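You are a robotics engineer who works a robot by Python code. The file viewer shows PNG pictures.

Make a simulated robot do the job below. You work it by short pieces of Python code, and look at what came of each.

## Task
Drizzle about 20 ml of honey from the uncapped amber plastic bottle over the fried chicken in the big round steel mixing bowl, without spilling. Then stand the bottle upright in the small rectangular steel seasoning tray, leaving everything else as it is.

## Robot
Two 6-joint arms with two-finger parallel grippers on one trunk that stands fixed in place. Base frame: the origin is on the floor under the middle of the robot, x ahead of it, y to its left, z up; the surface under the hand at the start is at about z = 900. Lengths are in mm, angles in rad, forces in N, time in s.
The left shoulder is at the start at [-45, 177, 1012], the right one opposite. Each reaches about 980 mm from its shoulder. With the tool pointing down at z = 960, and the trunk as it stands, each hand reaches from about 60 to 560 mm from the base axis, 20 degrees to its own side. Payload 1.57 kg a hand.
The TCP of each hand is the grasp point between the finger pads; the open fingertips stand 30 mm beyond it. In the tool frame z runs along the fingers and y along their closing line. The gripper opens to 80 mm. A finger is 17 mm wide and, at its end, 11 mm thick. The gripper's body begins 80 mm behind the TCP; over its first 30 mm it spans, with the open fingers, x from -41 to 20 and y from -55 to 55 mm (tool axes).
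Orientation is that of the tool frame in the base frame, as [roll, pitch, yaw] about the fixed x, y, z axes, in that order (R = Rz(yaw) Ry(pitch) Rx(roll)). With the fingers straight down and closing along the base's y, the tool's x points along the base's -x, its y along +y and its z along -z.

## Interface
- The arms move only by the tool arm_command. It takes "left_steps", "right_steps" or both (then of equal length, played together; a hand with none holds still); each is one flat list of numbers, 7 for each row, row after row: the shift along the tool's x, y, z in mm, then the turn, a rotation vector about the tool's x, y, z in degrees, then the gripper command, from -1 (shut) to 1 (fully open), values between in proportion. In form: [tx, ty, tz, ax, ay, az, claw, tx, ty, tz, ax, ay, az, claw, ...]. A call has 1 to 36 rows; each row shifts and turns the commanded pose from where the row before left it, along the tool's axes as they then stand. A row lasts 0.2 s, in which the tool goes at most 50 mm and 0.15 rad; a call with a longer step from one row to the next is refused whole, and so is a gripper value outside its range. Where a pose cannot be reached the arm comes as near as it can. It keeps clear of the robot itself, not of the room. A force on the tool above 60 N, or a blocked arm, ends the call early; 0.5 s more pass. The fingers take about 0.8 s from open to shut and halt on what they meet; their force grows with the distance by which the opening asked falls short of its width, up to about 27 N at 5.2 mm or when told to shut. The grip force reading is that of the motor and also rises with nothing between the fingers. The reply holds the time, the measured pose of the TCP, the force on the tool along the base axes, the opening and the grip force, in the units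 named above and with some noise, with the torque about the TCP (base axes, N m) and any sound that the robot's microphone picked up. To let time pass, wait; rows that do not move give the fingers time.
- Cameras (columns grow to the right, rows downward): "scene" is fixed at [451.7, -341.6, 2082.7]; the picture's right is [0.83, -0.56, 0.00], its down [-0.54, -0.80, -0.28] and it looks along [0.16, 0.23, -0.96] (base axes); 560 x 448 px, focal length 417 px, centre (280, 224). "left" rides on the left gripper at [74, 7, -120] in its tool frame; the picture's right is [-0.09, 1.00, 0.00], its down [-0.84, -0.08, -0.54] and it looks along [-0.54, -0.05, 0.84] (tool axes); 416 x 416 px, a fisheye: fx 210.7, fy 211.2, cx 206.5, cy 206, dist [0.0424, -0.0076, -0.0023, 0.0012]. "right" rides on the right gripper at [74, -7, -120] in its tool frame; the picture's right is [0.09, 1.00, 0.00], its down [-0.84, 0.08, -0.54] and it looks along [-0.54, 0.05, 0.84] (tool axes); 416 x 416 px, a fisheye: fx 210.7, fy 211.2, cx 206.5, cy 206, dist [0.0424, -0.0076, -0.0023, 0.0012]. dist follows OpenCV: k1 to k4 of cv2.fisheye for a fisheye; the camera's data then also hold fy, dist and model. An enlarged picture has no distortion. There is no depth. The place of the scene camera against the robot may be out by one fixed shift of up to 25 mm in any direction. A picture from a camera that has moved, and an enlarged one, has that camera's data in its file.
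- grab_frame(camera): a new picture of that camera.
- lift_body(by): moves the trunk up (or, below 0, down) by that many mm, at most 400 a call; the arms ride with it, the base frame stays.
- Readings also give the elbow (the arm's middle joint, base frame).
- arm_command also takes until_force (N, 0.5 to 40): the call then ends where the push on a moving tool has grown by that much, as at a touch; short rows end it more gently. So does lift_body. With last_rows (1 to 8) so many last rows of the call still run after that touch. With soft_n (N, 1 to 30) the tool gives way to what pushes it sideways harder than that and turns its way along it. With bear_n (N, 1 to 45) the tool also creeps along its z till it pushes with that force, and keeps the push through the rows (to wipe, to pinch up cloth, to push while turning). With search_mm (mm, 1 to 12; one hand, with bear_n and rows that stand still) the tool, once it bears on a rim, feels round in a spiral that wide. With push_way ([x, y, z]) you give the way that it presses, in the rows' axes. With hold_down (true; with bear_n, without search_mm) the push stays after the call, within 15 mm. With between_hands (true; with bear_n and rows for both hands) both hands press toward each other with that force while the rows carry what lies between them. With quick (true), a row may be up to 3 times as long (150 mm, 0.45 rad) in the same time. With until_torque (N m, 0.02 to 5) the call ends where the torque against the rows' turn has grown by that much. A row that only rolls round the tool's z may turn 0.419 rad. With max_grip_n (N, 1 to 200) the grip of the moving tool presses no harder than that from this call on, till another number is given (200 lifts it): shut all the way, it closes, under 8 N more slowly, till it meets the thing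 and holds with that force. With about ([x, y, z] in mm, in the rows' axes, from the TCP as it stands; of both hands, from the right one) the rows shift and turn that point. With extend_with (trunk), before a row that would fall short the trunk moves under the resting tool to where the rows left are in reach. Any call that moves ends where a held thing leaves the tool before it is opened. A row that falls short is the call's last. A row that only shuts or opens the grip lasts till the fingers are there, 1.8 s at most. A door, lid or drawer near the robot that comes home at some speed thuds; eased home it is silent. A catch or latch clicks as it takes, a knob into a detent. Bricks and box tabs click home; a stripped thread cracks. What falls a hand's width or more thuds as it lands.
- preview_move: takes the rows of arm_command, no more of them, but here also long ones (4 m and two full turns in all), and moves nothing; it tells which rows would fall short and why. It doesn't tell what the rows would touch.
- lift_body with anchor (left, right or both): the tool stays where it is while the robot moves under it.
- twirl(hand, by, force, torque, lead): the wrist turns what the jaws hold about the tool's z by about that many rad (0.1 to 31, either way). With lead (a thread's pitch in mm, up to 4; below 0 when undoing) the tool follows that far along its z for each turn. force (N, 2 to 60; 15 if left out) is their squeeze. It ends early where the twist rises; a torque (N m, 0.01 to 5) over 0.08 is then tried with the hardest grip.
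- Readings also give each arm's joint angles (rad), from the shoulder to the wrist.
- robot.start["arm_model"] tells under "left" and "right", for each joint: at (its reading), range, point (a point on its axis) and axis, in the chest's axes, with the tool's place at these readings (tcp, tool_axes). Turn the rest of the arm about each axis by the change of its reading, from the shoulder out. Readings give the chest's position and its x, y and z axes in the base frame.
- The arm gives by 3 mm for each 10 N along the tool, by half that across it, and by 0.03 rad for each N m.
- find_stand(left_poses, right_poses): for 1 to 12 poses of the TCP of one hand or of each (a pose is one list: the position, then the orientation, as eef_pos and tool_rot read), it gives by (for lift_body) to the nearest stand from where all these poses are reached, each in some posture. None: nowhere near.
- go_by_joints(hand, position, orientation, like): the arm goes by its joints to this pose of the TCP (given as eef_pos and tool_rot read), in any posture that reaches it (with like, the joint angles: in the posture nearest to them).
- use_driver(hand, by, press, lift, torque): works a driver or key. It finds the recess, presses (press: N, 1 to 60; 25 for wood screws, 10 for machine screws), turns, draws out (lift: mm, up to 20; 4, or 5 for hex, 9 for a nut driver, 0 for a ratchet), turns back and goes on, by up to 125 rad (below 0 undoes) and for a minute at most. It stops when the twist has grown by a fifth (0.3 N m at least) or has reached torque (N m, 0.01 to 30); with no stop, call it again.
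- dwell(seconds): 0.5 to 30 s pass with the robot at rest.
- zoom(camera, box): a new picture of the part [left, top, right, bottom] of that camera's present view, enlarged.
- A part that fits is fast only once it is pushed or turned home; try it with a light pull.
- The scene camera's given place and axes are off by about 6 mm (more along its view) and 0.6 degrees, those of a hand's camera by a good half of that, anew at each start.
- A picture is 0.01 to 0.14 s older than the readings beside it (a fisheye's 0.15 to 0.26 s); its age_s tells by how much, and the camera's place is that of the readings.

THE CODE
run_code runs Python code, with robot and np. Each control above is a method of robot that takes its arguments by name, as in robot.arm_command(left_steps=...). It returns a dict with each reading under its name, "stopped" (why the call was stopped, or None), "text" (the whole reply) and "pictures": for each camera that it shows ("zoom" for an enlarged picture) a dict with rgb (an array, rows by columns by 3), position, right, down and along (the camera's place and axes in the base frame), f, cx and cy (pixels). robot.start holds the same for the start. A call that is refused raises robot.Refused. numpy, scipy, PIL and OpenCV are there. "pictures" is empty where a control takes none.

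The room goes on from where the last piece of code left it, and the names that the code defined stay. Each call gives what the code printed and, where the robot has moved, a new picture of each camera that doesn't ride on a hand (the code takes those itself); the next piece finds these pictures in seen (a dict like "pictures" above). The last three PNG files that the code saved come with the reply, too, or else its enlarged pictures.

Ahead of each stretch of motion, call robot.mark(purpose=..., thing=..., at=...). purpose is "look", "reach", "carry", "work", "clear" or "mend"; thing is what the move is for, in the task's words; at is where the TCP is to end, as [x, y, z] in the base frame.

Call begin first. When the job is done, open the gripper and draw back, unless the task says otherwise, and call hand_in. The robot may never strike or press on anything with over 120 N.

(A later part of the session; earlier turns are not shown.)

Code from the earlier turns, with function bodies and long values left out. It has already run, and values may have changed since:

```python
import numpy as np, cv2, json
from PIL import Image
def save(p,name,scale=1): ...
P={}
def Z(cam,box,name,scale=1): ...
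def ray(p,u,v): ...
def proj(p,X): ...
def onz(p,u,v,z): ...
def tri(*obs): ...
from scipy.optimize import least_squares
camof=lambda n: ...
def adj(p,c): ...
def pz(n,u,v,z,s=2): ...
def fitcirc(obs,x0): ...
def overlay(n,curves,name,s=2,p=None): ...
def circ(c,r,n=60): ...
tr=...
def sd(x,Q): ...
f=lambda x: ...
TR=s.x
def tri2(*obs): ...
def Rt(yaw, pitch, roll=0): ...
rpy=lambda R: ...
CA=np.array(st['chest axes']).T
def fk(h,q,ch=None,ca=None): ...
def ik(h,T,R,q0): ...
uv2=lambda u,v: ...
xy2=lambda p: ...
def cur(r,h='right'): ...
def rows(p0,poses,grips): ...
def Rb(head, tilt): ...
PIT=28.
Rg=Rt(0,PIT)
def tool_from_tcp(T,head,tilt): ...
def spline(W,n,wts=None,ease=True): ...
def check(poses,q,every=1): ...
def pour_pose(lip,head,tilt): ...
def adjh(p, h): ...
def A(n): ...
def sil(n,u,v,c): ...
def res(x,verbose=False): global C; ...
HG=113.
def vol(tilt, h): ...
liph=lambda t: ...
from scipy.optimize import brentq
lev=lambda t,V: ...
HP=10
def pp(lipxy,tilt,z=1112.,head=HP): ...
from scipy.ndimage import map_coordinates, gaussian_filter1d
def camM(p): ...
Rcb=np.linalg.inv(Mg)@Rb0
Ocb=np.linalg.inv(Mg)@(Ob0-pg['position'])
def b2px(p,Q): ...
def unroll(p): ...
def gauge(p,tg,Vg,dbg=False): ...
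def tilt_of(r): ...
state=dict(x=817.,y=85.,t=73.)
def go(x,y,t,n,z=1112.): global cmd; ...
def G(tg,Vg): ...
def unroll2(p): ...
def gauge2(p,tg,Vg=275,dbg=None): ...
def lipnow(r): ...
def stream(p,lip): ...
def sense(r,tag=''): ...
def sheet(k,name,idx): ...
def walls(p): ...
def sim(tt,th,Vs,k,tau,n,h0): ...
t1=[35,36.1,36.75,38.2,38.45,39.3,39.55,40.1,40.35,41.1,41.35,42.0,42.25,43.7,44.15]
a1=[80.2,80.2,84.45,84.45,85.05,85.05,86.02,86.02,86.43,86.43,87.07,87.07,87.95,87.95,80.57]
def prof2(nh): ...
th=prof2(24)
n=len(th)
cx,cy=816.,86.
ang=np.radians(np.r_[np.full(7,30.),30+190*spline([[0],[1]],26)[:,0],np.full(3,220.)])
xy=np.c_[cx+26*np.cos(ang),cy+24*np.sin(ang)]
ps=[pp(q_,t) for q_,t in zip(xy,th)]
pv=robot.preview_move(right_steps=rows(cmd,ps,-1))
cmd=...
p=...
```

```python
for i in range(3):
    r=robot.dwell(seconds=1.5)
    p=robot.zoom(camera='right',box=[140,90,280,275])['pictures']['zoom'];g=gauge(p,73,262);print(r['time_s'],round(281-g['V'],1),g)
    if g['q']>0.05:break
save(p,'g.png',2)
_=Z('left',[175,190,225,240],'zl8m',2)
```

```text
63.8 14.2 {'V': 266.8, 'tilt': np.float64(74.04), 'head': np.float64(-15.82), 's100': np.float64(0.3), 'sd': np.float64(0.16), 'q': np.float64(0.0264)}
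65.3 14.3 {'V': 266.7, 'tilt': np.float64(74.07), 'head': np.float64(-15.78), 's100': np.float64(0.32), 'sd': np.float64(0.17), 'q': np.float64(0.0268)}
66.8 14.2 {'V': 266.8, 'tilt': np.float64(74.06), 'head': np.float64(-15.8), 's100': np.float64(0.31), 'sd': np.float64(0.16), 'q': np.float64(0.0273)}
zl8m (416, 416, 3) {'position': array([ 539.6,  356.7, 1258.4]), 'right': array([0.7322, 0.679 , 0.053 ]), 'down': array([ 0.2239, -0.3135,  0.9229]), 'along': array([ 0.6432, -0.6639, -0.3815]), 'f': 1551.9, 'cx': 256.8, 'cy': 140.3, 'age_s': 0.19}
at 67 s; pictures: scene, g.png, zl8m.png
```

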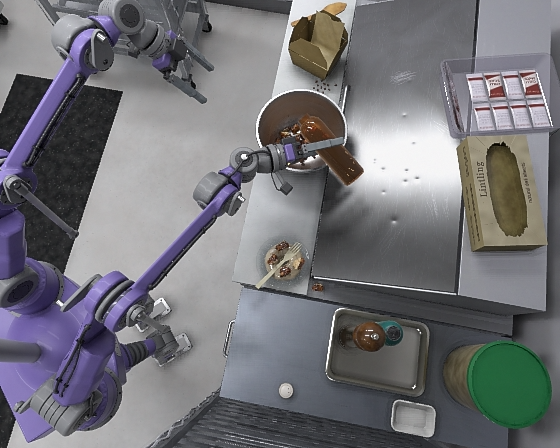

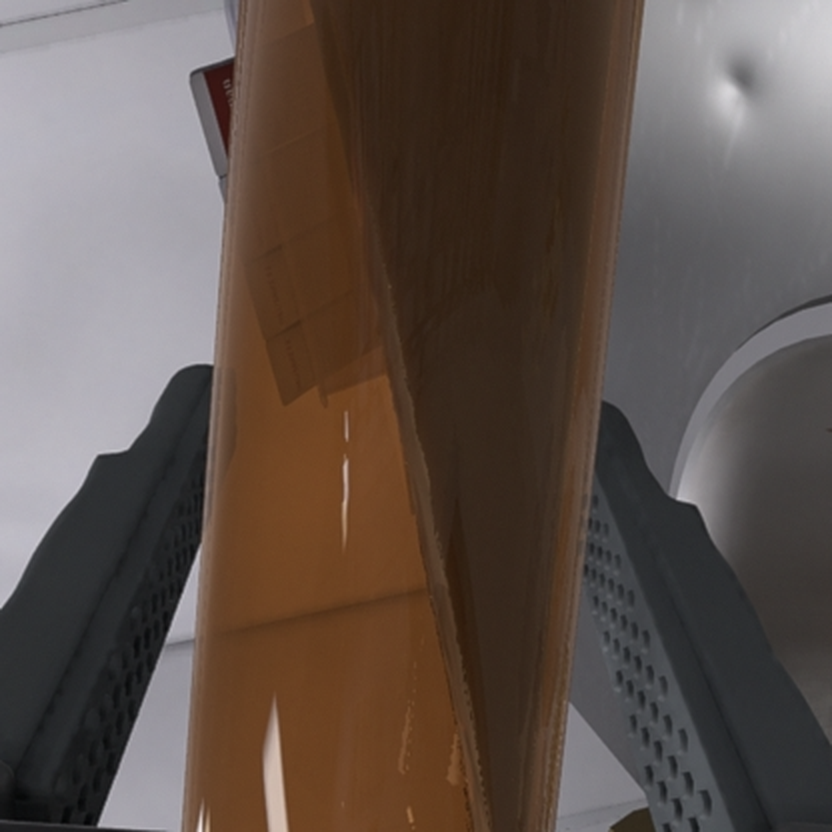

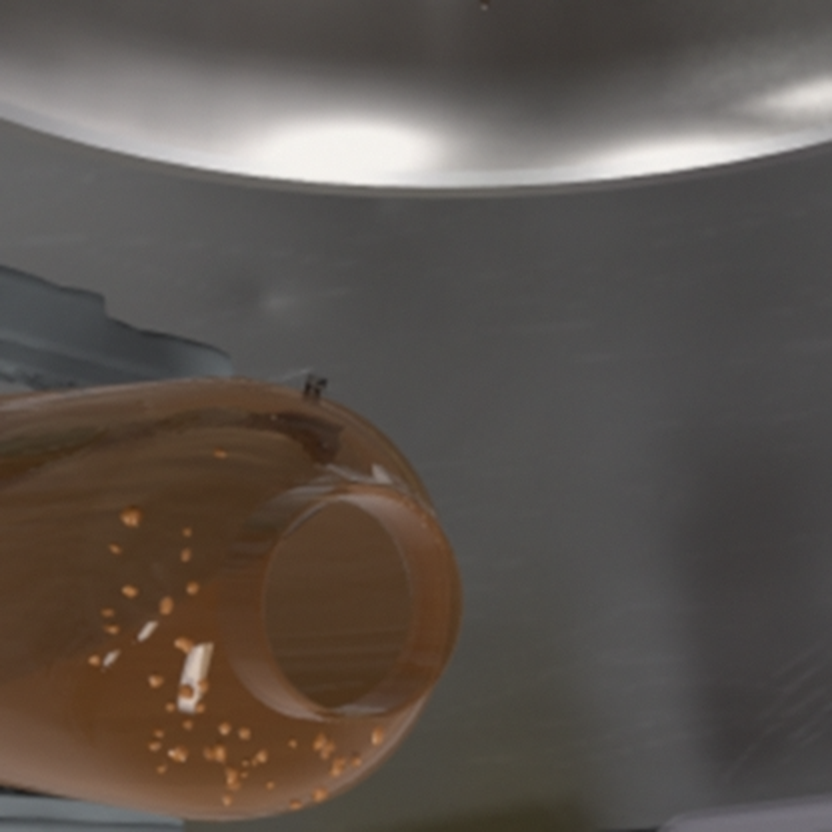

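```python
T_=cmd[0]
Wc=spline([[*T_,HP,73],[795,-8,1140,9,48],[775,8,1160,7,20],[760,16,1165,5,0]],16,[1,1,1,2,2])
ps=[tool_from_tcp(w[:3],w[3],w[4]) for w in Wc]
for w in Wc:
    Rr=Rb(w[3],w[4]);pts=np.array([w[:3]+Rr@np.array([31*np.cos(a),31*np.sin(a),z-HG]) for a in np.linspace(0,6.28,24) for z in range(0,200,10)])
    d=np.hypot(np.hypot(pts[:,0]-818,pts[:,1]-90)-128,pts[:,2]-1026).min();dp=w[:3]+Rr@np.array([0,29,180-HG]);print((round(d),round(np.hypot(dp[0]-818,dp[1]-89))),end=' ')
pv=robot.preview_move(right_steps=rows(cmd,ps,-1));print(pv['text'])
if 'every row' in pv['text']:
    robot.mark(purpose='carry',thing='amber honey bottle, upright over the bowl',at=ps[-1][0].tolist())
    r=robot.arm_command(right_steps=rows(cmd,ps,-1));cmd=ps[-1];r9=r
    print(r['time_s'],r['stopped'],r['right_eef_pos'],tilt_of(r),r['right_contact_force'])
    P['r9']=robot.grab_frame(camera='right')['pictures']['right'];save(P['r9'],'r.png',2)
    _=Z('right',[140,150,270,215],'zr9_lev',2)
    _=Z('left',[120,150,260,290],'zl9',2)
```

```text
(47, 43) (48, 42) (48, 42) (46, 42) (42, 42) (36, 44) (27, 46) (18, 48) (15, 51) (19, 54) (22, 58) (24, 63) (26, 67) (26, 71) (26, 74) (26, 75) every row is in reach
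70.2 None [758.8, 12.9, 1166.0] 0.06683481601069527 [0.3, -0.5, -3.8]
zr9_lev (416, 416, 3) {'position': array([ 620.8,   -5. , 1157.6]), 'right': array([-0.1273,  0.9885, -0.0815]), 'down': array([-0.0923,  0.07  ,  0.9932]), 'along': array([0.9876, 0.134 , 0.0823]), 'f': 641.3, 'cx': 212.9, 'cy': 283.2, 'age_s': 0.231}
zl9 (416, 416, 3) {'position': array([ 539.5,  356.8, 1258.4]), 'right': array([0.7322, 0.679 , 0.053 ]), 'down': array([ 0.2239, -0.3134,  0.9229]), 'along': array([ 0.6432, -0.6639, -0.3815]), 'f': 572.4, 'cx': 260.3, 'cy': 163.3, 'age_s': 0.195}
at 71 s; pictures: scene, r.png, zr9_lev.png, zl9.png
```

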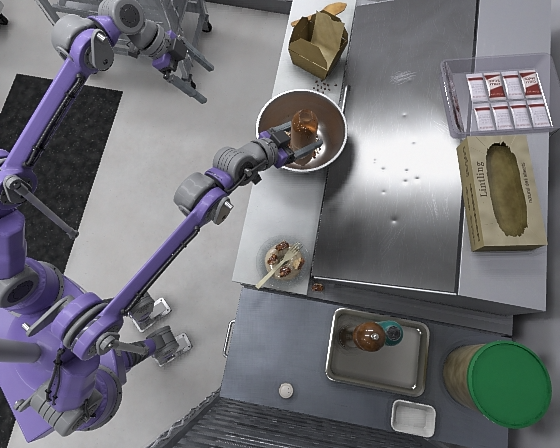

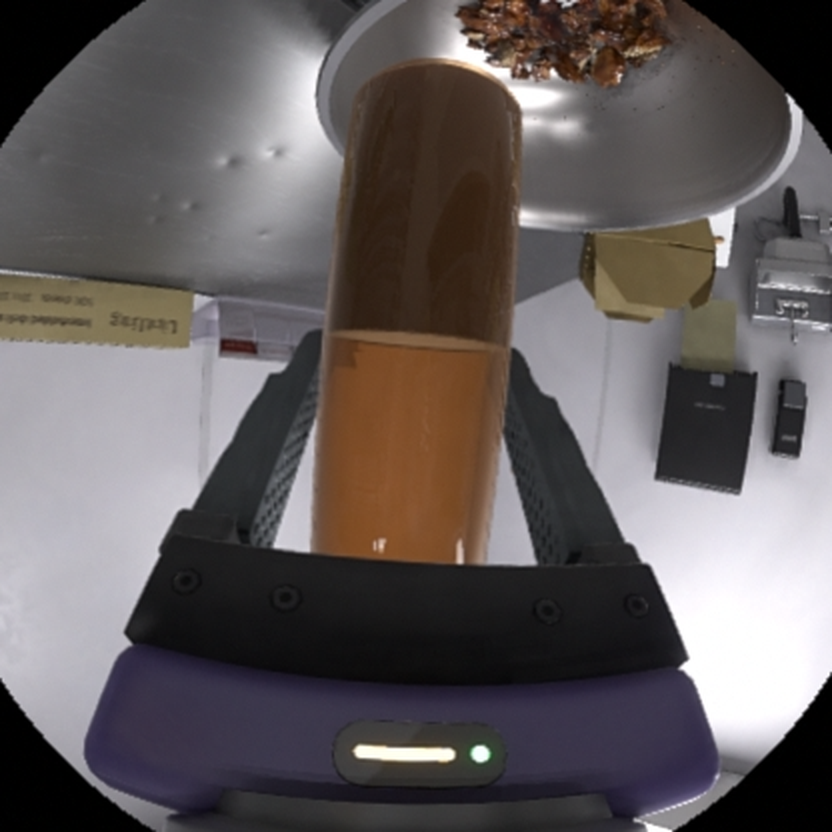

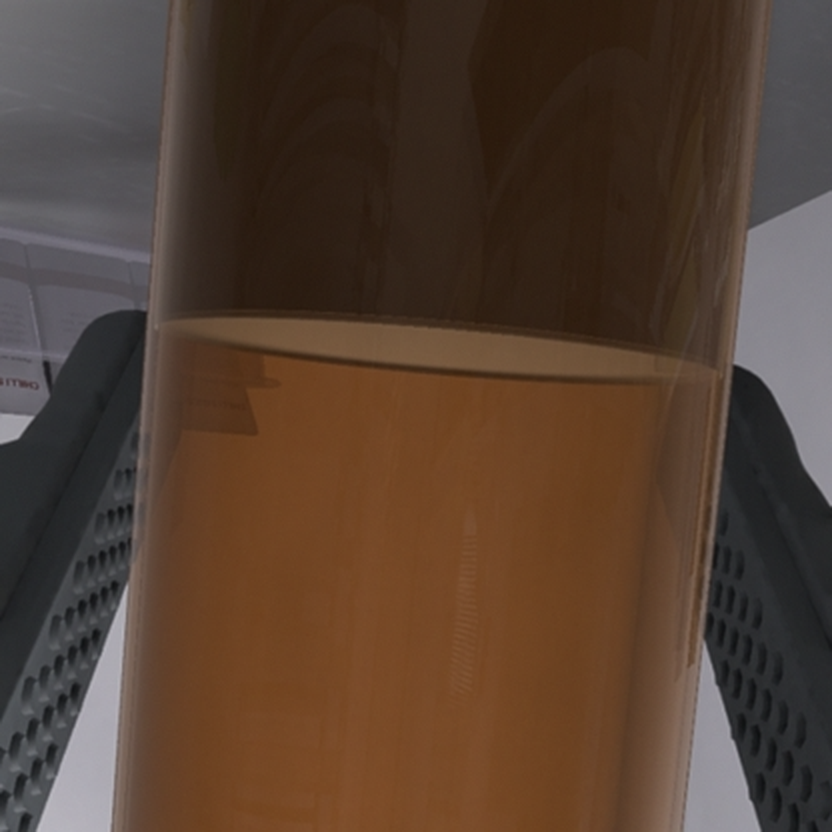

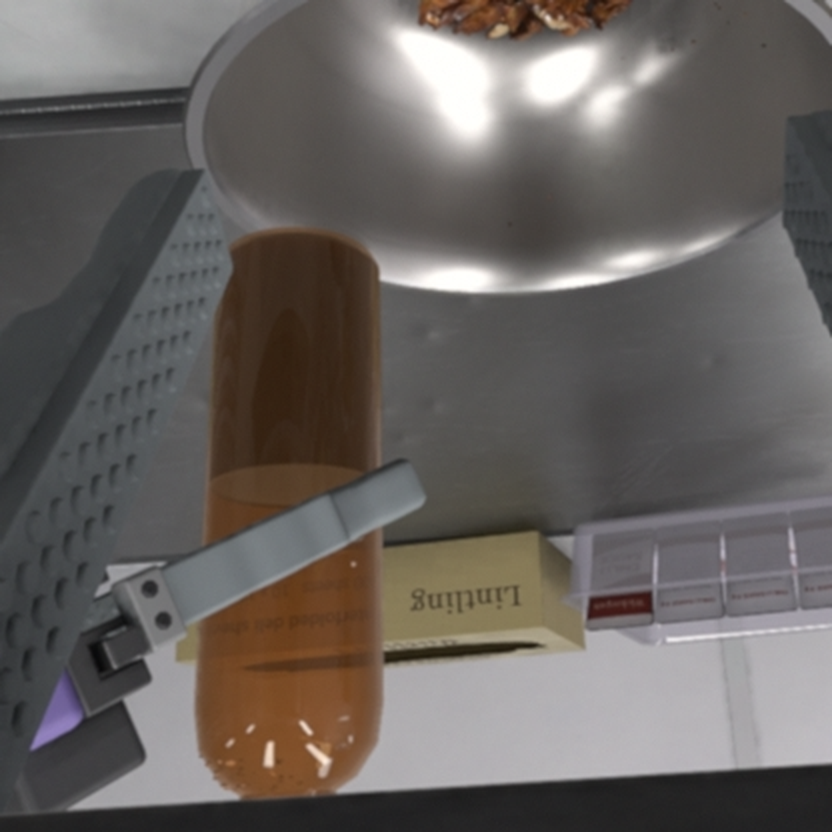

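```python
def inb(n,u,v,s=2):
    p=P[n];d=np.array([((u+.5)/s-.5-p['cx'])/p['f'],((v+.5)/s-.5-p['cy'])/p['f'],1]);Ri=np.linalg.inv(Rcb);o=Ri@(-Ocb);d=Ri@d
    t=-(o[:2]@d[:2])/(d[:2]@d[:2]);return (o+t*d).round(2)
b_=[inb('zr2_lev',155,397),inb('zr2_lev',713,445)];a_=[inb('zr9_lev',158,326),inb('zr9_lev',719,372)]
dh=np.mean([x[2]-y[2] for x,y in zip(b_,a_)]);print(b_,a_,dh,dh*np.pi*29.9**2/1000)
# arm width from zs8
q8,_=ik('right',*pp([state['x'],state['y']],73),r9['right_joint angles']);_,_,(el,w4,W)=fk('right',q8);print(el,w4,W)
S=np.array([-45.5,-176]);d=(W[:2]-S)/np.linalg.norm(W[:2]-S);nr=np.array([d[1],-d[0]])
for nm,u,v,z in[('rod top',398,535,el[2]+15),('elbow L',310,400,el[2]+30),('elbow R',330,568,el[2]+10),('crankL',170,490,el[2]+30),('wrist pin',688,197,w4[2]+60),('wrist br',660,240,w4[2]),('wrist L',545,170,w4[2]),('fore',540,325,(w4[2]+el[2])/2+15)]:
    X=pz('zs8',u,v,z);print(nm,round((X[:2]-S)@d),round((X[:2]-S)@nr))
Z('scene',[130,370,250,448],'zs_post',2)
Z('left',[0,130,90,330],'zl9_rack',2)
```

```text
[array([ -5.26, -29.6 , 101.29]), array([ -7.48,  29.07, 101.22])] [array([ -5.33, -29.79,  93.93]), array([-7.4 , 28.92, 93.6 ])] 7.490000000000002 21.036528209286228
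[ 217.33062096  -94.34564863 1216.81801   ] [ 510.07699301    9.09323603 1153.89795938] [ 603.88843129   41.87729043 1142.20261974]
rod top 277 75
elbow L 311 -35
elbow R 230 50
crankL 206 -69
wrist pin 602 77
wrist br 571 65
wrist L 561 -50
fore 455 47
zs_post (448, 560, 3) {'position': array([ 451.7, -341.6, 2082.7]), 'right': array([ 0.8295, -0.5585,  0.    ]), 'down': array([-0.5362, -0.7963, -0.28  ]), 'along': array([ 0.1564,  0.2323, -0.96  ]), 'f': 1948.0, 'cx': 700.0, 'cy': -597.3, 'age_s': 0.11}
zl9_rack (416, 416, 3) {'position': array([ 539.5,  356.8, 1258.4]), 'right': array([0.7322, 0.679 , 0.053 ]), 'down': array([ 0.2239, -0.3134,  0.9229]), 'along': array([ 0.6432, -0.6639, -0.3815]), 'f': 267.0, 'cx': 514.4, 'cy': 146.1, 'age_s': 0.184}
at 71 s; pictures: zs_post.png, zl9_rack.png
```

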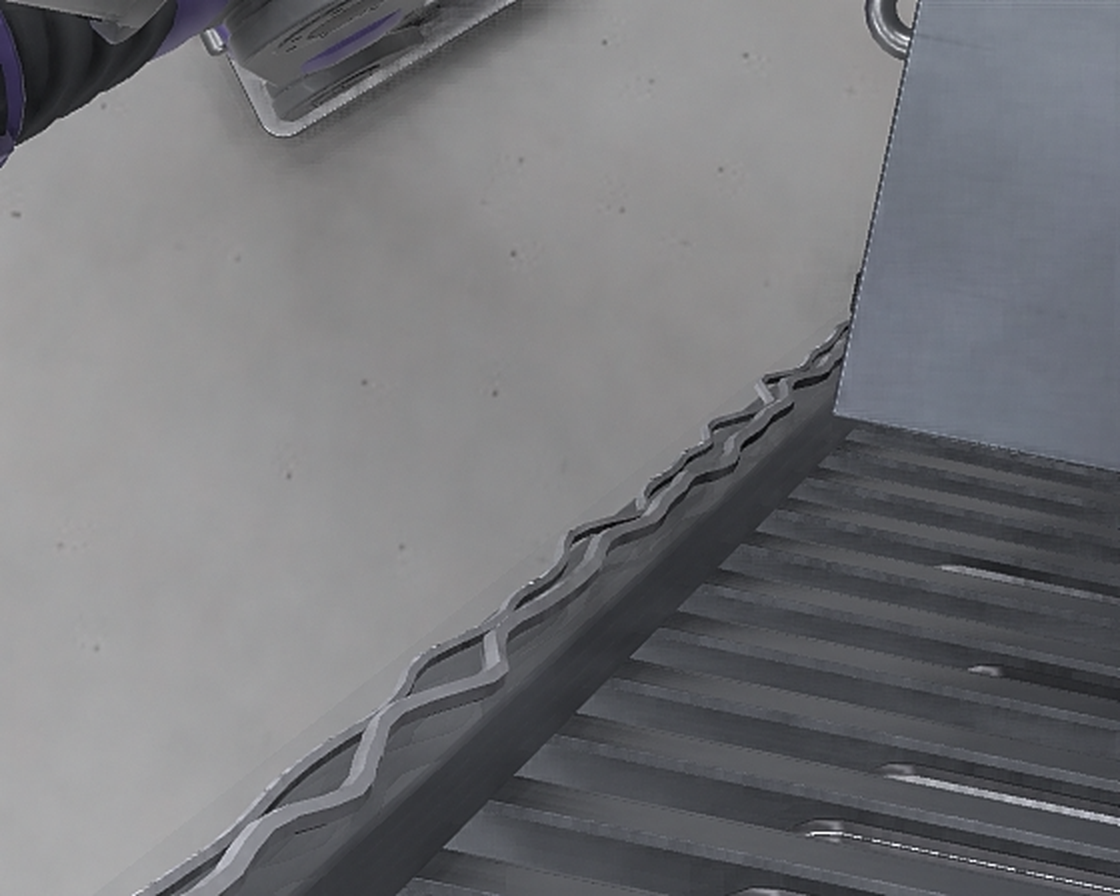

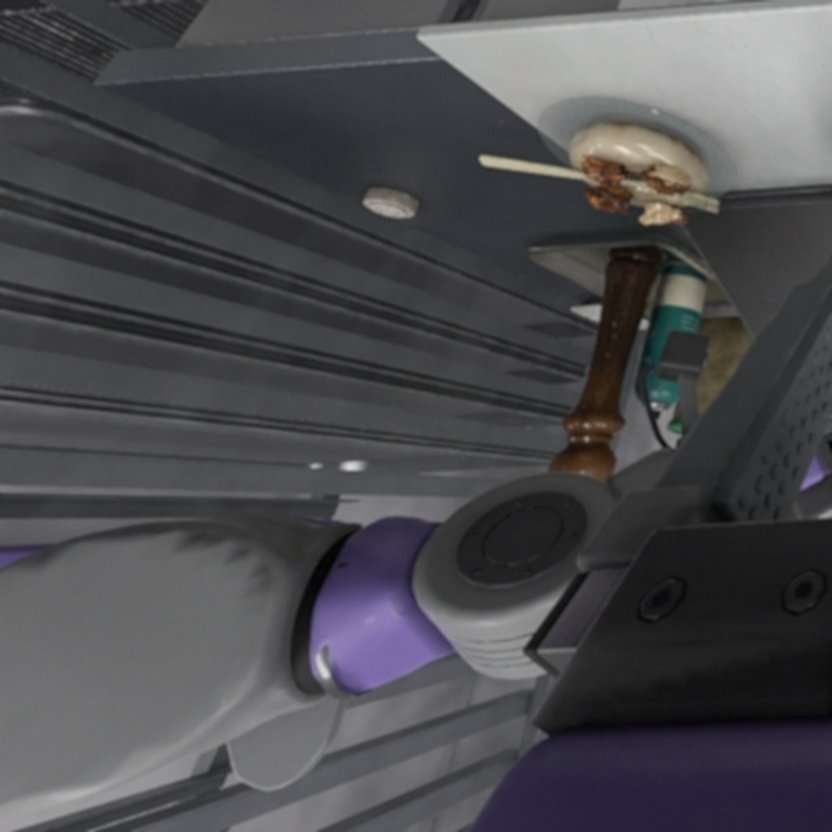

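```python
def azline(n,pts):
    out=[]
    for u,v in pts:
        o,d=ray(A(n),(u+.5)/2-.5,(v+.5)/2-.5);out.append(np.degrees(np.arctan2(d[1],d[0])))
    return o[:2].round(),np.round(out,1)
print('scene far edge',azline('zs_post',[(850,428),(630,657),(392,895)]),'mid',azline('zs_post',[(560,650),(300,895)]),'near',azline('zs_post',[(575,535),(135,895)]))
print(azline('zl_rack',[(0,435),(300,487),(560,550),(0,325),(300,425)]),azline('zr_rack',[(523,0),(640,236),(708,0),(760,330)]))
s=least_squares(lambda x:np.array([sd(x,pz(n,u,v,x[2])) for n,u,v in tr]),TR);TR=s.x;print('tray',TR.round(2),xy2(TR).round(1))
for nm,u,v,z in[('floorA',232,470,897),('floorB',700,555,897),('floorC',730,235,897),('floorD',265,150,897),('floor r edge',450,512,897),('floor far edge',718,400,897),('millbase',335,268,897),('green',863,470,895),('dish',600,622,925),('dish2',570,770,925)]:
    print(nm,xy2(pz('zs_t',u,v,z)).round(1))
for nm,o in[('can',(('zs_t',587,243),('zl_t',405,556))),('ball',(('zs_t',452,265),('zl_t',298,587)))]:
    X,e=tri2(*o);print(nm,X,xy2(X).round(1),e)
print('can r',np.linalg.norm(pz('zs_t',563,175,1075)-pz('zs_t',563,319,1075))/2,xy2(pz('zs_t',563,247,1075)))
M=np.array([608.1,-449.3,0])
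print([sil('zl_t',u,v,M) for u,v in[(545,262),(640,280),(470,355),(550,375),(395,440),(450,485),(306,490),(440,520),(210,600),(385,580)]])
```

```text
scene far edge (array([ 445., -345.]), array([-170.1, -169.8, -170. ])) mid (array([ 445., -345.]), array([-172.6, -172.5])) near (array([ 445., -345.]), array([-176.7, -176.5]))
(array([275.,  -8.]), array([-106. , -107.1, -107.3, -111.6, -111.8])) (array([ 227., -338.]), array([-144. , -143.9, -163.3, -162.4]))
tray [ 6.4807e+02 -5.1943e+02  9.1478e+02 -7.9000e-01  1.3184e+02  9.5830e+01
  2.7450e+01] [825.5  91. ]
floorA [715.4  12.6]
floorB [937.3  15.8]
floorC [937.2 163.9]
floorD [708.9 162.2]
floor r edge [819.4  13. ]
floor far edge [938.9  86.6]
millbase [750.5 113.1]
green [1010.4   67.7]
dish [886.4 -19.8]
dish2 [880.  -83.8]
can [ 668.6 -480.9 1112. ] [812.8 132.7] [0.9, 0.9]
ball [ 607.5 -449.4 1178.1] [747.3 111.8] [0.5, 0.5]
can r 28.82274143404594 [813.06138458 132.52243688]
[(-24.8, 942.3), (27.28, 910.2), (-17.73, 1029.9), (22.52, 1014.5), (-14.8, 1095.8), (19.99, 1103.9), (-27.65, 1138.6), (27.31, 1123.1), (-23.21, 1196.8), (25.58, 1160.4)]
at 71 s; pictures: none, as the robot has not moved
```

```python
def parts(T,R_,q,opened=False,bottle=True):
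    q,e=ik('right',T,R_,q);_,_,(el,w4,W)=fk('right',q)
    rad=(W-w4)/100;up=CA[:,2];rt=np.cross(rad,up);Sp=[]
    add=lambda nm,X,r:Sp.append((nm,*xy2(X),X[2],r))
    add('elbow',el+rt*5,52)
    for k in range(0,301,50):add('rod',el+rt*65-up*k,14)
    for f in np.linspace(0,1,9):add('fore',el+(w4-el)*f+rt*25,24)
    add('wrist',w4+rt*20,48);add('wrist',w4+rt*68+rad*15+up*50,12);add('wrist',w4-rt*5,50)
    add('j6',W,58)
    for z in(-180,-150,-120):add('flange',T+R_@[0,0,z],44)
    hw=58 if opened else 50
    for y in(-1,1):
        for x in(-20,10):
            for z in(-88,-112):add('body',T+R_@[x,y*(50-10),z],10)
        add('fbase',T+R_@[0,y*(hw-8),-72],10)
        for z in(-50,-25,0,22):add('finger',T+R_@[0,y*(hw-13),z],10)
    add('cam',T+R_@[74,-7,-128],26)
    if bottle:
        ub=(R_@Rg.T)[:,2]
        for a in(-85,-50,-20,10,40,62):add('bottle',T+ub*a,31.5)
    return Sp,q,e
def clear(Sp):
    out={}
    for nm,u,v,z,r in Sp:
        zs=np.arange(900,1220,10.);mr=np.interp(zs,[900,940,1020,1095,1130,1155,1180,1210],[31,26,21,18,28,22,30,8])
        dm=np.hypot(np.maximum(np.hypot(u-748,v-113)-mr,0),z-zs).min()-r
        dc=np.hypot(max(np.hypot(u-813,v-132.5)-29,0),max(z-1100,0))-r
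        dr=np.hypot(max(352-u,0),max(v+155,0))-r
        dt=np.hypot(max(np.hypot(u-1090,v-68)-95,0),max(z-1080,0))-r
        for k,d in(('mill',dm),('can',dc),('rack',dr),('tub',dt)):
            if k not in out or d<out[k][0]:out[k]=(round(float(d)),nm)
    return out
q0=np.array([.55,.6,0,1.85,.35,.4,-.3])
for u,v in[(835,55),(860,55),(885,55),(895,58)]:
    for dl in(8,12,16,20,24):
        for z in(1010,1050):
            Sp,q,e=parts(np.array([*uv2(u,v),z]),Rt(-45+dl,PIT),q0,opened=z==1010)
            print(u,v,dl,z,clear(Sp),end=' | ' if z==1010 else '\n')
```

```text
835 55 8 1010 {'mill': (-4, 'fbase'), 'can': (-2, 'finger'), 'rack': (35, 'rod'), 'tub': (129, 'bottle')} | 835 55 8 1050 {'mill': (-3, 'body'), 'can': (5, 'finger'), 'rack': (45, 'fore'), 'tub': (129, 'bottle')}
835 55 12 1010 {'mill': (-3, 'fbase'), 'can': (-3, 'finger'), 'rack': (35, 'rod'), 'tub': (128, 'finger')} | 835 55 12 1050 {'mill': (3, 'body'), 'can': (5, 'finger'), 'rack': (39, 'fore'), 'tub': (128, 'finger')}
835 55 16 1010 {'mill': (1, 'fbase'), 'can': (-3, 'finger'), 'rack': (34, 'fore'), 'tub': (125, 'finger')} | 835 55 16 1050 {'mill': (7, 'body'), 'can': (5, 'finger'), 'rack': (34, 'fore'), 'tub': (125, 'finger')}
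835 55 20 1010 {'mill': (5, 'fbase'), 'can': (-3, 'finger'), 'rack': (29, 'fore'), 'tub': (122, 'finger')} | 835 55 20 1050 {'mill': (12, 'body'), 'can': (5, 'finger'), 'rack': (28, 'fore'), 'tub': (123, 'finger')}
835 55 24 1010 {'mill': (9, 'fbase'), 'can': (-3, 'finger'), 'rack': (24, 'fore'), 'tub': (119, 'finger')} | 835 55 24 1050 {'mill': (17, 'body'), 'can': (4, 'finger'), 'rack': (23, 'fore'), 'tub': (121, 'finger')}
860 55 8 1010 {'mill': (4, 'body'), 'can': (0, 'finger'), 'rack': (21, 'rod'), 'tub': (104, 'bottle')} | 860 55 8 1050 {'mill': (0, 'body'), 'can': (8, 'finger'), 'rack': (32, 'rod'), 'tub': (104, 'bottle')}
860 55 12 1010 {'mill': (11, 'body'), 'can': (2, 'finger'), 'rack': (20, 'rod'), 'tub': (103, 'finger')} | 860 55 12 1050 {'mill': (6, 'body'), 'can': (10, 'finger'), 'rack': (32, 'rod'), 'tub': (103, 'finger')}
860 55 16 1010 {'mill': (16, 'fbase'), 'can': (3, 'finger'), 'rack': (19, 'rod'), 'tub': (100, 'finger')} | 860 55 16 1050 {'mill': (11, 'body'), 'can': (11, 'finger'), 'rack': (31, 'fore'), 'tub': (101, 'finger')}
860 55 20 1010 {'mill': (18, 'fbase'), 'can': (5, 'finger'), 'rack': (17, 'rod'), 'tub': (97, 'finger')} | 860 55 20 1050 {'mill': (17, 'body'), 'can': (13, 'finger'), 'rack': (25, 'fore'), 'tub': (98, 'finger')}
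860 55 24 1010 {'mill': (21, 'fbase'), 'can': (7, 'finger'), 'rack': (16, 'rod'), 'tub': (94, 'finger')} | 860 55 24 1050 {'mill': (23, 'body'), 'can': (15, 'finger'), 'rack': (20, 'fore'), 'tub': (96, 'finger')}
885 55 8 1010 {'mill': (14, 'flange'), 'can': (-2, 'fbase'), 'rack': (10, 'rod'), 'tub': (79, 'bottle')} | 885 55 8 1050 {'mill': (6, 'flange'), 'can': (6, 'fbase'), 'rack': (16, 'rod'), 'tub': (79, 'bottle')}
885 55 12 1010 {'mill': (19, 'body'), 'can': (3, 'fbase'), 'rack': (7, 'rod'), 'tub': (79, 'bottle')} | 885 55 12 1050 {'mill': (15, 'flange'), 'can': (11, 'fbase'), 'rack': (15, 'rod'), 'tub': (79, 'bottle')}
885 55 16 1010 {'mill': (25, 'body'), 'can': (8, 'fbase'), 'rack': (4, 'rod'), 'tub': (76, 'finger')} | 885 55 16 1050 {'mill': (23, 'body'), 'can': (16, 'fbase'), 'rack': (14, 'rod'), 'tub': (76, 'finger')}
885 55 20 1010 {'mill': (32, 'body'), 'can': (13, 'fbase'), 'rack': (1, 'rod'), 'tub': (73, 'finger')} | 885 55 20 1050 {'mill': (28, 'body'), 'can': (21, 'fbase'), 'rack': (12, 'rod'), 'tub': (74, 'finger')}
885 55 24 1010 {'mill': (39, 'body'), 'can': (17, 'finger'), 'rack': (-1, 'rod'), 'tub': (70, 'finger')} | 885 55 24 1050 {'mill': (33, 'body'), 'can': (25, 'finger'), 'rack': (11, 'rod'), 'tub': (72, 'finger')}
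895 58 8 1010 {'mill': (10, 'j6'), 'can': (-3, 'fbase'), 'rack': (6, 'rod'), 'tub': (69, 'bottle')} | 895 58 8 1050 {'mill': (4, 'flange'), 'can': (5, 'fbase'), 'rack': (11, 'rod'), 'tub': (69, 'bottle')}
895 58 12 1010 {'mill': (20, 'j6'), 'can': (1, 'fbase'), 'rack': (3, 'rod'), 'tub': (69, 'bottle')} | 895 58 12 1050 {'mill': (13, 'flange'), 'can': (9, 'fbase'), 'rack': (9, 'rod'), 'tub': (69, 'bottle')}
895 58 16 1010 {'mill': (28, 'body'), 'can': (6, 'fbase'), 'rack': (-1, 'rod'), 'tub': (66, 'finger')} | 895 58 16 1050 {'mill': (22, 'flange'), 'can': (13, 'fbase'), 'rack': (7, 'rod'), 'tub': (66, 'finger')}
895 58 20 1010 {'mill': (34, 'body'), 'can': (11, 'fbase'), 'rack': (-5, 'rod'), 'tub': (63, 'finger')} | 895 58 20 1050 {'mill': (31, 'flange'), 'can': (18, 'fbase'), 'rack': (5, 'rod'), 'tub': (63, 'finger')}
895 58 24 1010 {'mill': (41, 'body'), 'can': (16, 'fbase'), 'rack': (-8, 'rod'), 'tub': (60, 'finger')} | 895 58 24 1050 {'mill': (37, 'body'), 'can': (23, 'fbase'), 'rack': (3, 'rod'), 'tub': (61, 'finger')}
at 71 s; pictures: none, as the robot has not moved
```

```python
FIN=(866.,53.,21.)
way=[[*cmd[0],5],[*uv2(535,330),1150,-14],[*uv2(565,140),1115,-33],[*uv2(635,42),1078,-42],[*uv2(745,12),1064,-40],[*uv2(812,22),1060,-33],[*uv2(FIN[0],FIN[1]),1052,-45+FIN[2]]]
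Wc=spline(way,40,[1,1,1,1.5],ease=False)
q=np.array(r9['right_joint angles'])
for w in Wc[8::2].tolist()+[Wc[-1].tolist()]:
    Sp,q,e=parts(np.array(w[:3]),Rt(w[3],PIT),q);print(xy2(w).round(),round(w[2]),round(w[3]),round(e,1),q[4:].round(2),clear(Sp))
ps=[(w[:3],Rt(w[3],PIT)) for w in Wc[1::2]]+[(np.array([*uv2(*FIN[:2]),1005]),Rt(-45+FIN[2],PIT))]
print(robot.preview_move(right_steps=rows(cmd,ps,-1))['text'])
_=Z('scene',[50,280,190,400],'zs_el',2)
```

```text
[531. 372.] 1154 -10 0.0 [-0.76  0.52  0.86] {'mill': (262, 'finger'), 'can': (293, 'finger'), 'rack': (137, 'rod'), 'tub': (493, 'finger')}
[535. 333.] 1150 -14 0.0 [-0.8   0.54  0.91] {'mill': (228, 'finger'), 'can': (265, 'finger'), 'rack': (146, 'rod'), 'tub': (472, 'finger')}
[538. 294.] 1146 -17 0.0 [-0.83  0.56  0.95] {'mill': (198, 'finger'), 'can': (241, 'finger'), 'rack': (153, 'fore'), 'tub': (454, 'finger')}
[540. 253.] 1140 -21 0.0 [-0.85  0.59  0.99] {'mill': (171, 'finger'), 'can': (221, 'finger'), 'rack': (149, 'fore'), 'tub': (439, 'finger')}
[543. 213.] 1132 -25 0.0 [-0.87  0.61  1.03] {'mill': (150, 'finger'), 'can': (207, 'finger'), 'rack': (144, 'fore'), 'tub': (426, 'finger')}
[551. 175.] 1124 -29 0.0 [-0.88  0.62  1.04] {'mill': (135, 'finger'), 'can': (195, 'finger'), 'rack': (136, 'fore'), 'tub': (413, 'finger')}
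[564. 142.] 1116 -33 0.0 [-0.87  0.61  1.04] {'mill': (122, 'finger'), 'can': (184, 'finger'), 'rack': (127, 'fore'), 'tub': (397, 'finger')}
[583. 110.] 1104 -36 0.0 [-0.85  0.61  1.02] {'mill': (104, 'bottle'), 'can': (171, 'bottle'), 'rack': (113, 'wrist'), 'tub': (378, 'finger')}
[605.  78.] 1091 -40 0.0 [-0.82  0.59  1.  ] {'mill': (88, 'bottle'), 'can': (154, 'finger'), 'rack': (97, 'wrist'), 'tub': (358, 'finger')}
[629.  49.] 1080 -42 0.0 [-0.76  0.56  0.93] {'mill': (76, 'finger'), 'can': (134, 'finger'), 'rack': (80, 'wrist'), 'tub': (335, 'bottle')}
[658.  27.] 1073 -42 0.0 [-0.65  0.5   0.8 ] {'mill': (58, 'finger'), 'can': (114, 'finger'), 'rack': (65, 'fore'), 'tub': (307, 'bottle')}
[698.  16.] 1068 -41 0.0 [-0.53  0.46  0.67] {'mill': (38, 'finger'), 'can': (86, 'finger'), 'rack': (51, 'fore'), 'tub': (269, 'bottle')}
[739.  12.] 1064 -40 0.0 [-0.41  0.43  0.53] {'mill': (33, 'finger'), 'can': (61, 'finger'), 'rack': (42, 'fore'), 'tub': (229, 'bottle')}
[778.  13.] 1062 -37 0.0 [-0.22  0.4   0.32] {'mill': (37, 'finger'), 'can': (43, 'finger'), 'rack': (35, 'fore'), 'tub': (190, 'bottle')}
[816.  24.] 1060 -32 0.0 [0.04 0.38 0.02] {'mill': (29, 'body'), 'can': (31, 'finger'), 'rack': (29, 'fore'), 'tub': (151, 'bottle')}
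[850.  41.] 1055 -27 0.0 [ 0.3   0.4  -0.26] {'mill': (24, 'body'), 'can': (23, 'finger'), 'rack': (25, 'fore'), 'tub': (112, 'finger')}
[866.  53.] 1052 -24 0.0 [ 0.42  0.41 -0.4 ] {'mill': (21, 'body'), 'can': (17, 'finger'), 'rack': (22, 'fore'), 'tub': (92, 'finger')}
every row is in reach
zs_el (448, 560, 3) {'position': array([ 451.7, -341.6, 2082.7]), 'right': array([ 0.8295, -0.5585,  0.    ]), 'down': array([-0.5362, -0.7963, -0.28  ]), 'along': array([ 0.1564,  0.2323, -0.96  ]), 'f': 1558.4, 'cx': 877.3, 'cy': -209.1, 'age_s': 0.11}
at 71 s; pictures: scene, zs_el.png
```

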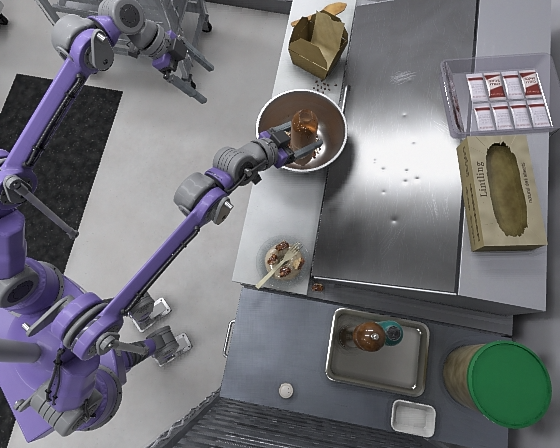

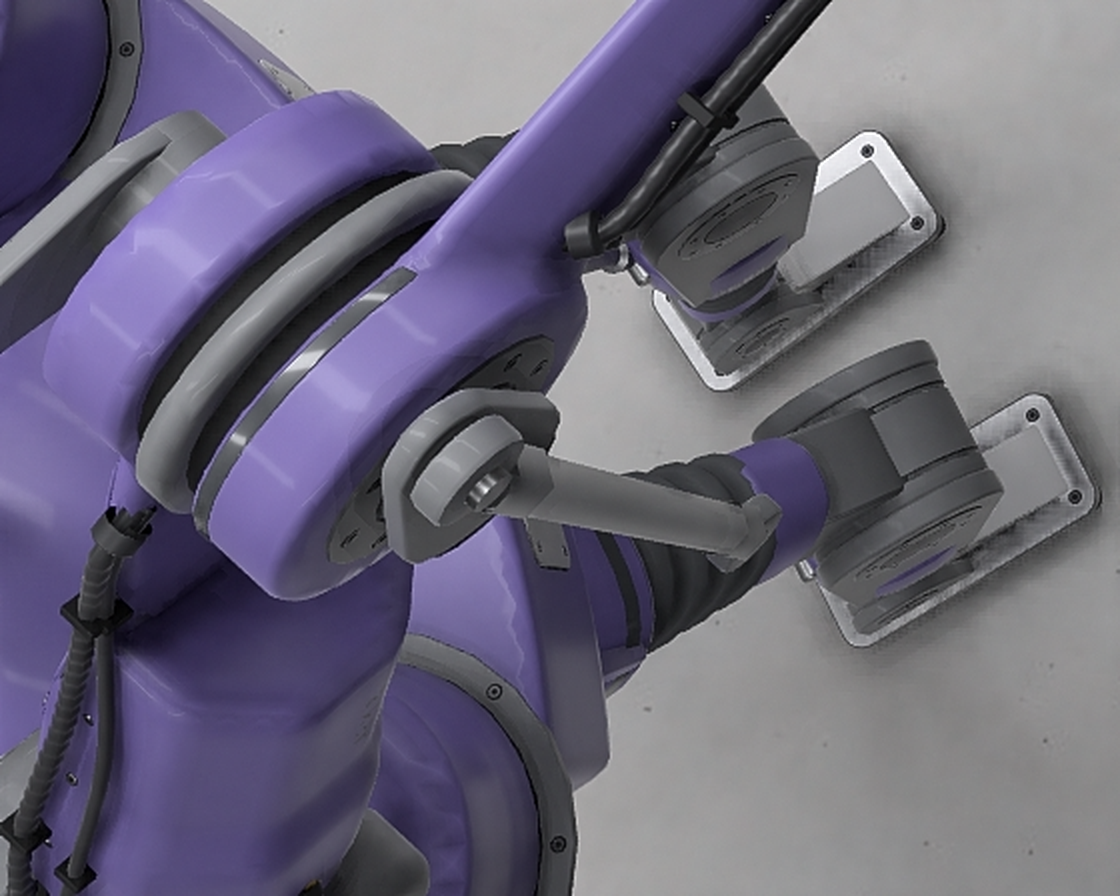

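```python
way1=[[*cmd[0],5],[*uv2(535,330),1150,-14],[*uv2(565,140),1115,-33],[*uv2(635,44),1078,-42],[*uv2(745,15),1064,-40]]
Wc=spline(way1,26,[1,1,1,1.5]);ps=[(w[:3],Rt(w[3],PIT)) for w in Wc]
robot.mark(purpose='carry',thing='amber honey bottle, to the steel seasoning tray',at=[*uv2(*FIN[:2]),1010.])
r=robot.arm_command(right_steps=rows(cmd,ps,-1));cmd=ps[-1];r10=r
print(r['time_s'],r['stopped'],r['right_eef_pos'],xy2(r['right_eef_pos']),r['right_tool_rot'],tilt_of(r),r['right_contact_force'],r['right_elbow'],r['right_joint angles'])
P['r10']=robot.grab_frame(camera='right')['pictures']['right'];save(P['r10'],'r.png',2)
_=Z('scene',[280,290,460,448],'zs10',2)
_=Z('scene',[40,310,240,448],'zs10e',2)
```

```text
76.7 None [534.8, -519.3, 1064.5] [745.36125805  10.96015511] [3.14, 1.079, 2.438] 0.18296999094118277 [0.1, 0.5, -3.8] [58.9, -213.8, 1336.4] [0.489, 0.213, 0.0, 1.984, -0.401, 0.429, 0.524]
zs10 (448, 560, 3) {'position': array([ 451.7, -341.6, 2082.7]), 'right': array([ 0.8295, -0.5585,  0.    ]), 'down': array([-0.5362, -0.7963, -0.28  ]), 'along': array([ 0.1564,  0.2323, -0.96  ]), 'f': 1183.6, 'cx': 24.8, 'cy': -187.1, 'age_s': 0.113}
zs10e (448, 560, 3) {'position': array([ 451.7, -341.6, 2082.7]), 'right': array([ 0.8295, -0.5585,  0.    ]), 'down': array([-0.5362, -0.7963, -0.28  ]), 'along': array([ 0.1564,  0.2323, -0.96  ]), 'f': 1168.8, 'cx': 672.0, 'cy': -179.2, 'age_s': 0.076}
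at 78 s; pictures: scene, r.png, zs10.png, zs10e.png
```

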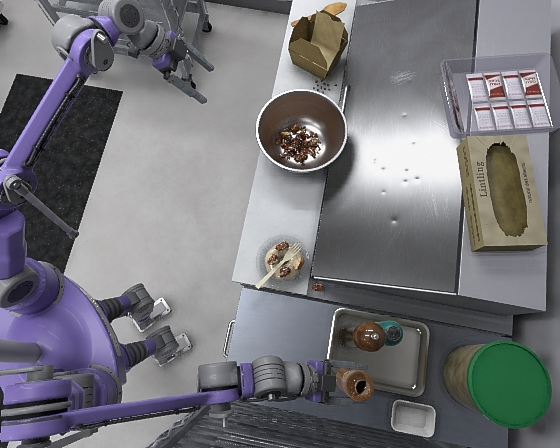

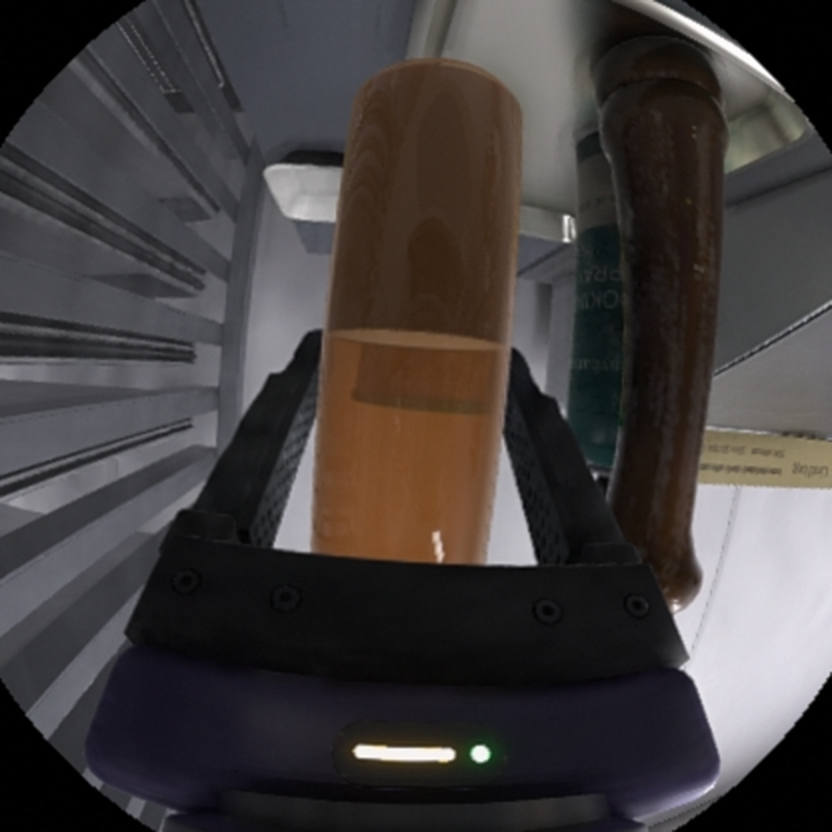

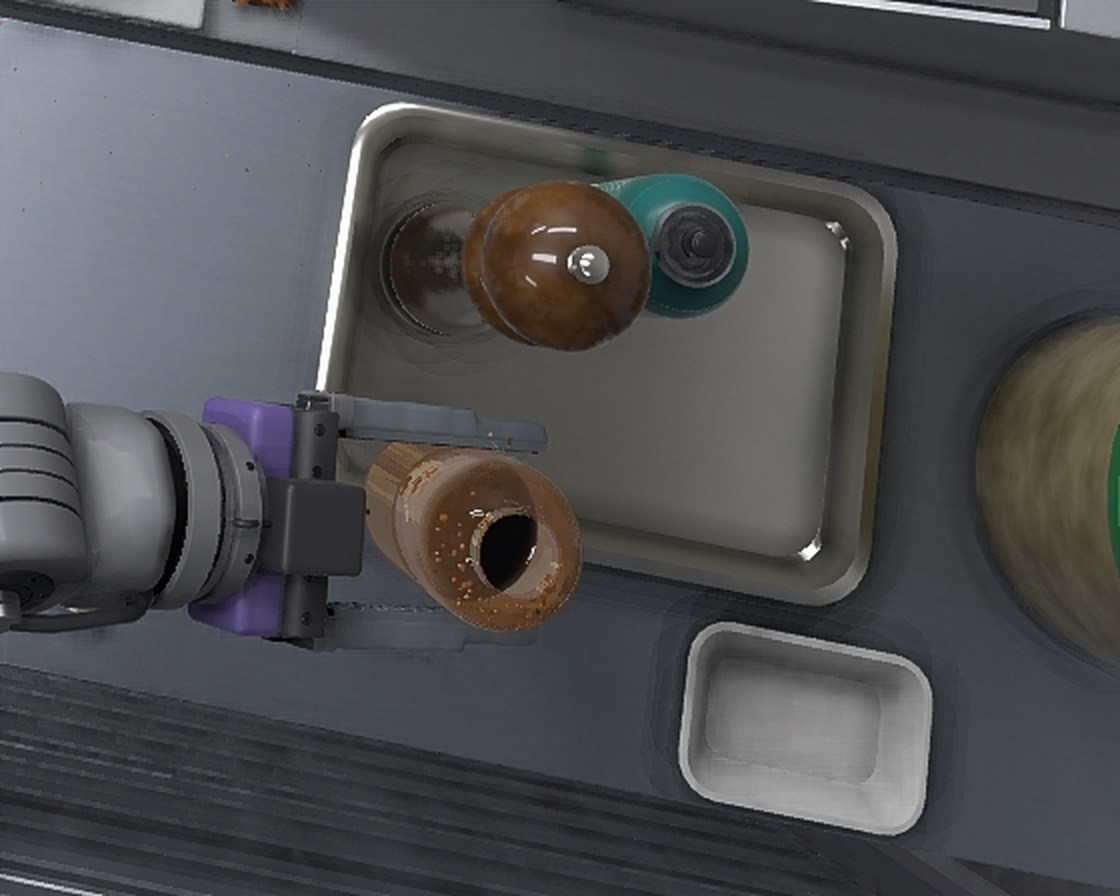

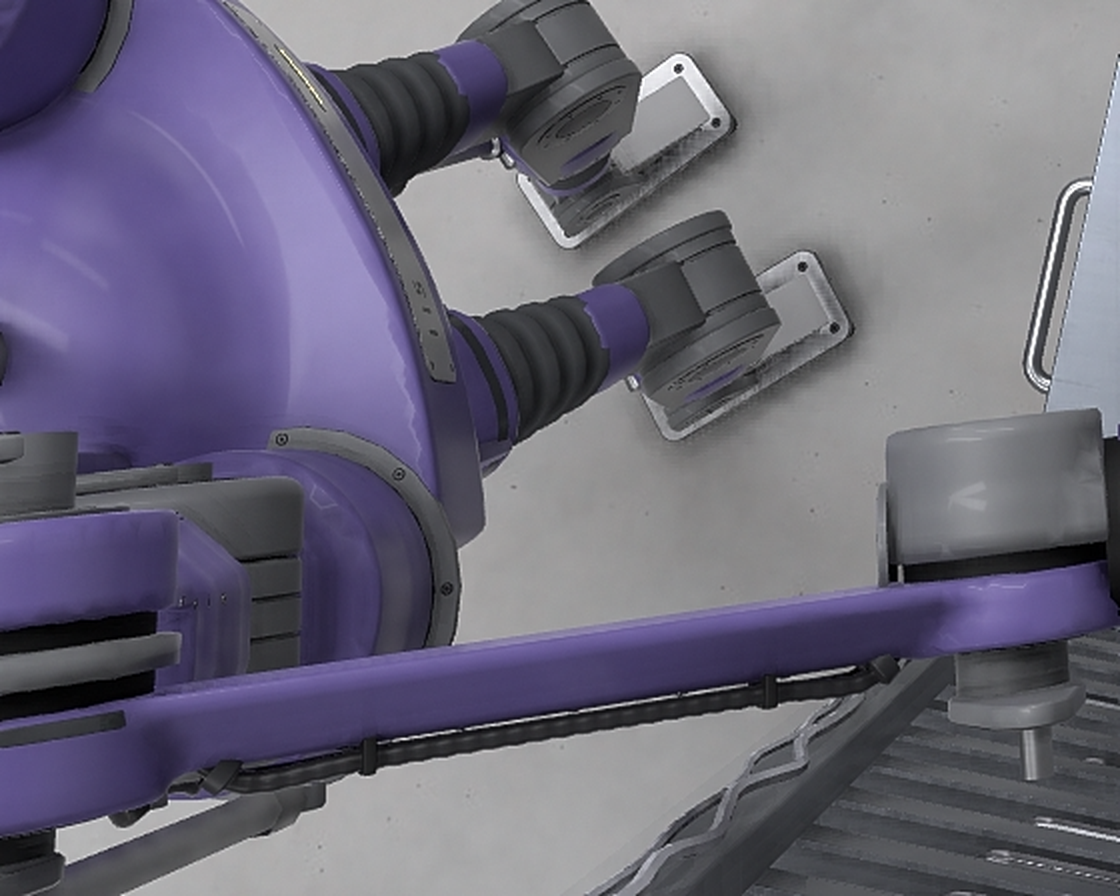

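```python
T_,R_=cur(r10);ub=(R_@Rg.T)[:,2];bb=T_-ub*HG
def rect(u0,u1,v0,v1,z):
    pts=[(u,v0) for u in np.arange(u0,u1,4)]+[(u,v1) for u in np.arange(u0,u1,4)]+[(u0,v) for v in np.arange(v0,v1,4)]+[(u1,v) for v in np.arange(v0,v1,4)]
    return np.array([[*uv2(*p),z] for p in pts])
cv_=[(circ(bb+ub*206.5,15.4),(255,0,0)),(circ(bb+ub*5,31),(255,0,0)),(circ(bb+ub*167,31),(255,0,0)),(rect(712,938,14,163,897),(0,255,0)),(rect(694,957,-5,187,915),(0,255,255)),(circ([*uv2(*FIN[:2]),897],31),(255,255,0))]
for z,rr_ in[(900,29),(1000,29),(1075,29)]:cv_.append((circ([*uv2(813,132.5),z],rr_),(255,0,255)))
for z,rr_ in[(900,31),(1020,21),(1095,18),(1130,28),(1180,30)]:cv_.append((circ([*uv2(748,113),z],rr_),(255,128,0)))
overlay('zs10',cv_,'o1.png');overlay('r10',cv_,'o2.png')
_,_,(el,w4,W)=fk('right',r10['right_joint angles']);print(el,w4,W,xy2(w4))
for nm,u,v,z in[('pin',1037,778,w4[2]+60),('bracket',1010,725,w4[2]+40),('cable',570,738,1270),('rod end',310,810,el[2]-240)]:print(nm,xy2(pz('zs10e',u,v,z)).round())
```

```text
[  59.55095515 -210.07795527 1336.72859007] [ 297.96915036 -346.38439004 1178.81910035] [ 385.62156715 -393.39363405 1167.89353297] [455.6267579  -34.23474429]
pin [ 490. -100.]
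bracket [476. -90.]
cable [ 343. -110.]
rod end [ 206. -192.]
at 78 s; pictures: o1.png, o2.png
```

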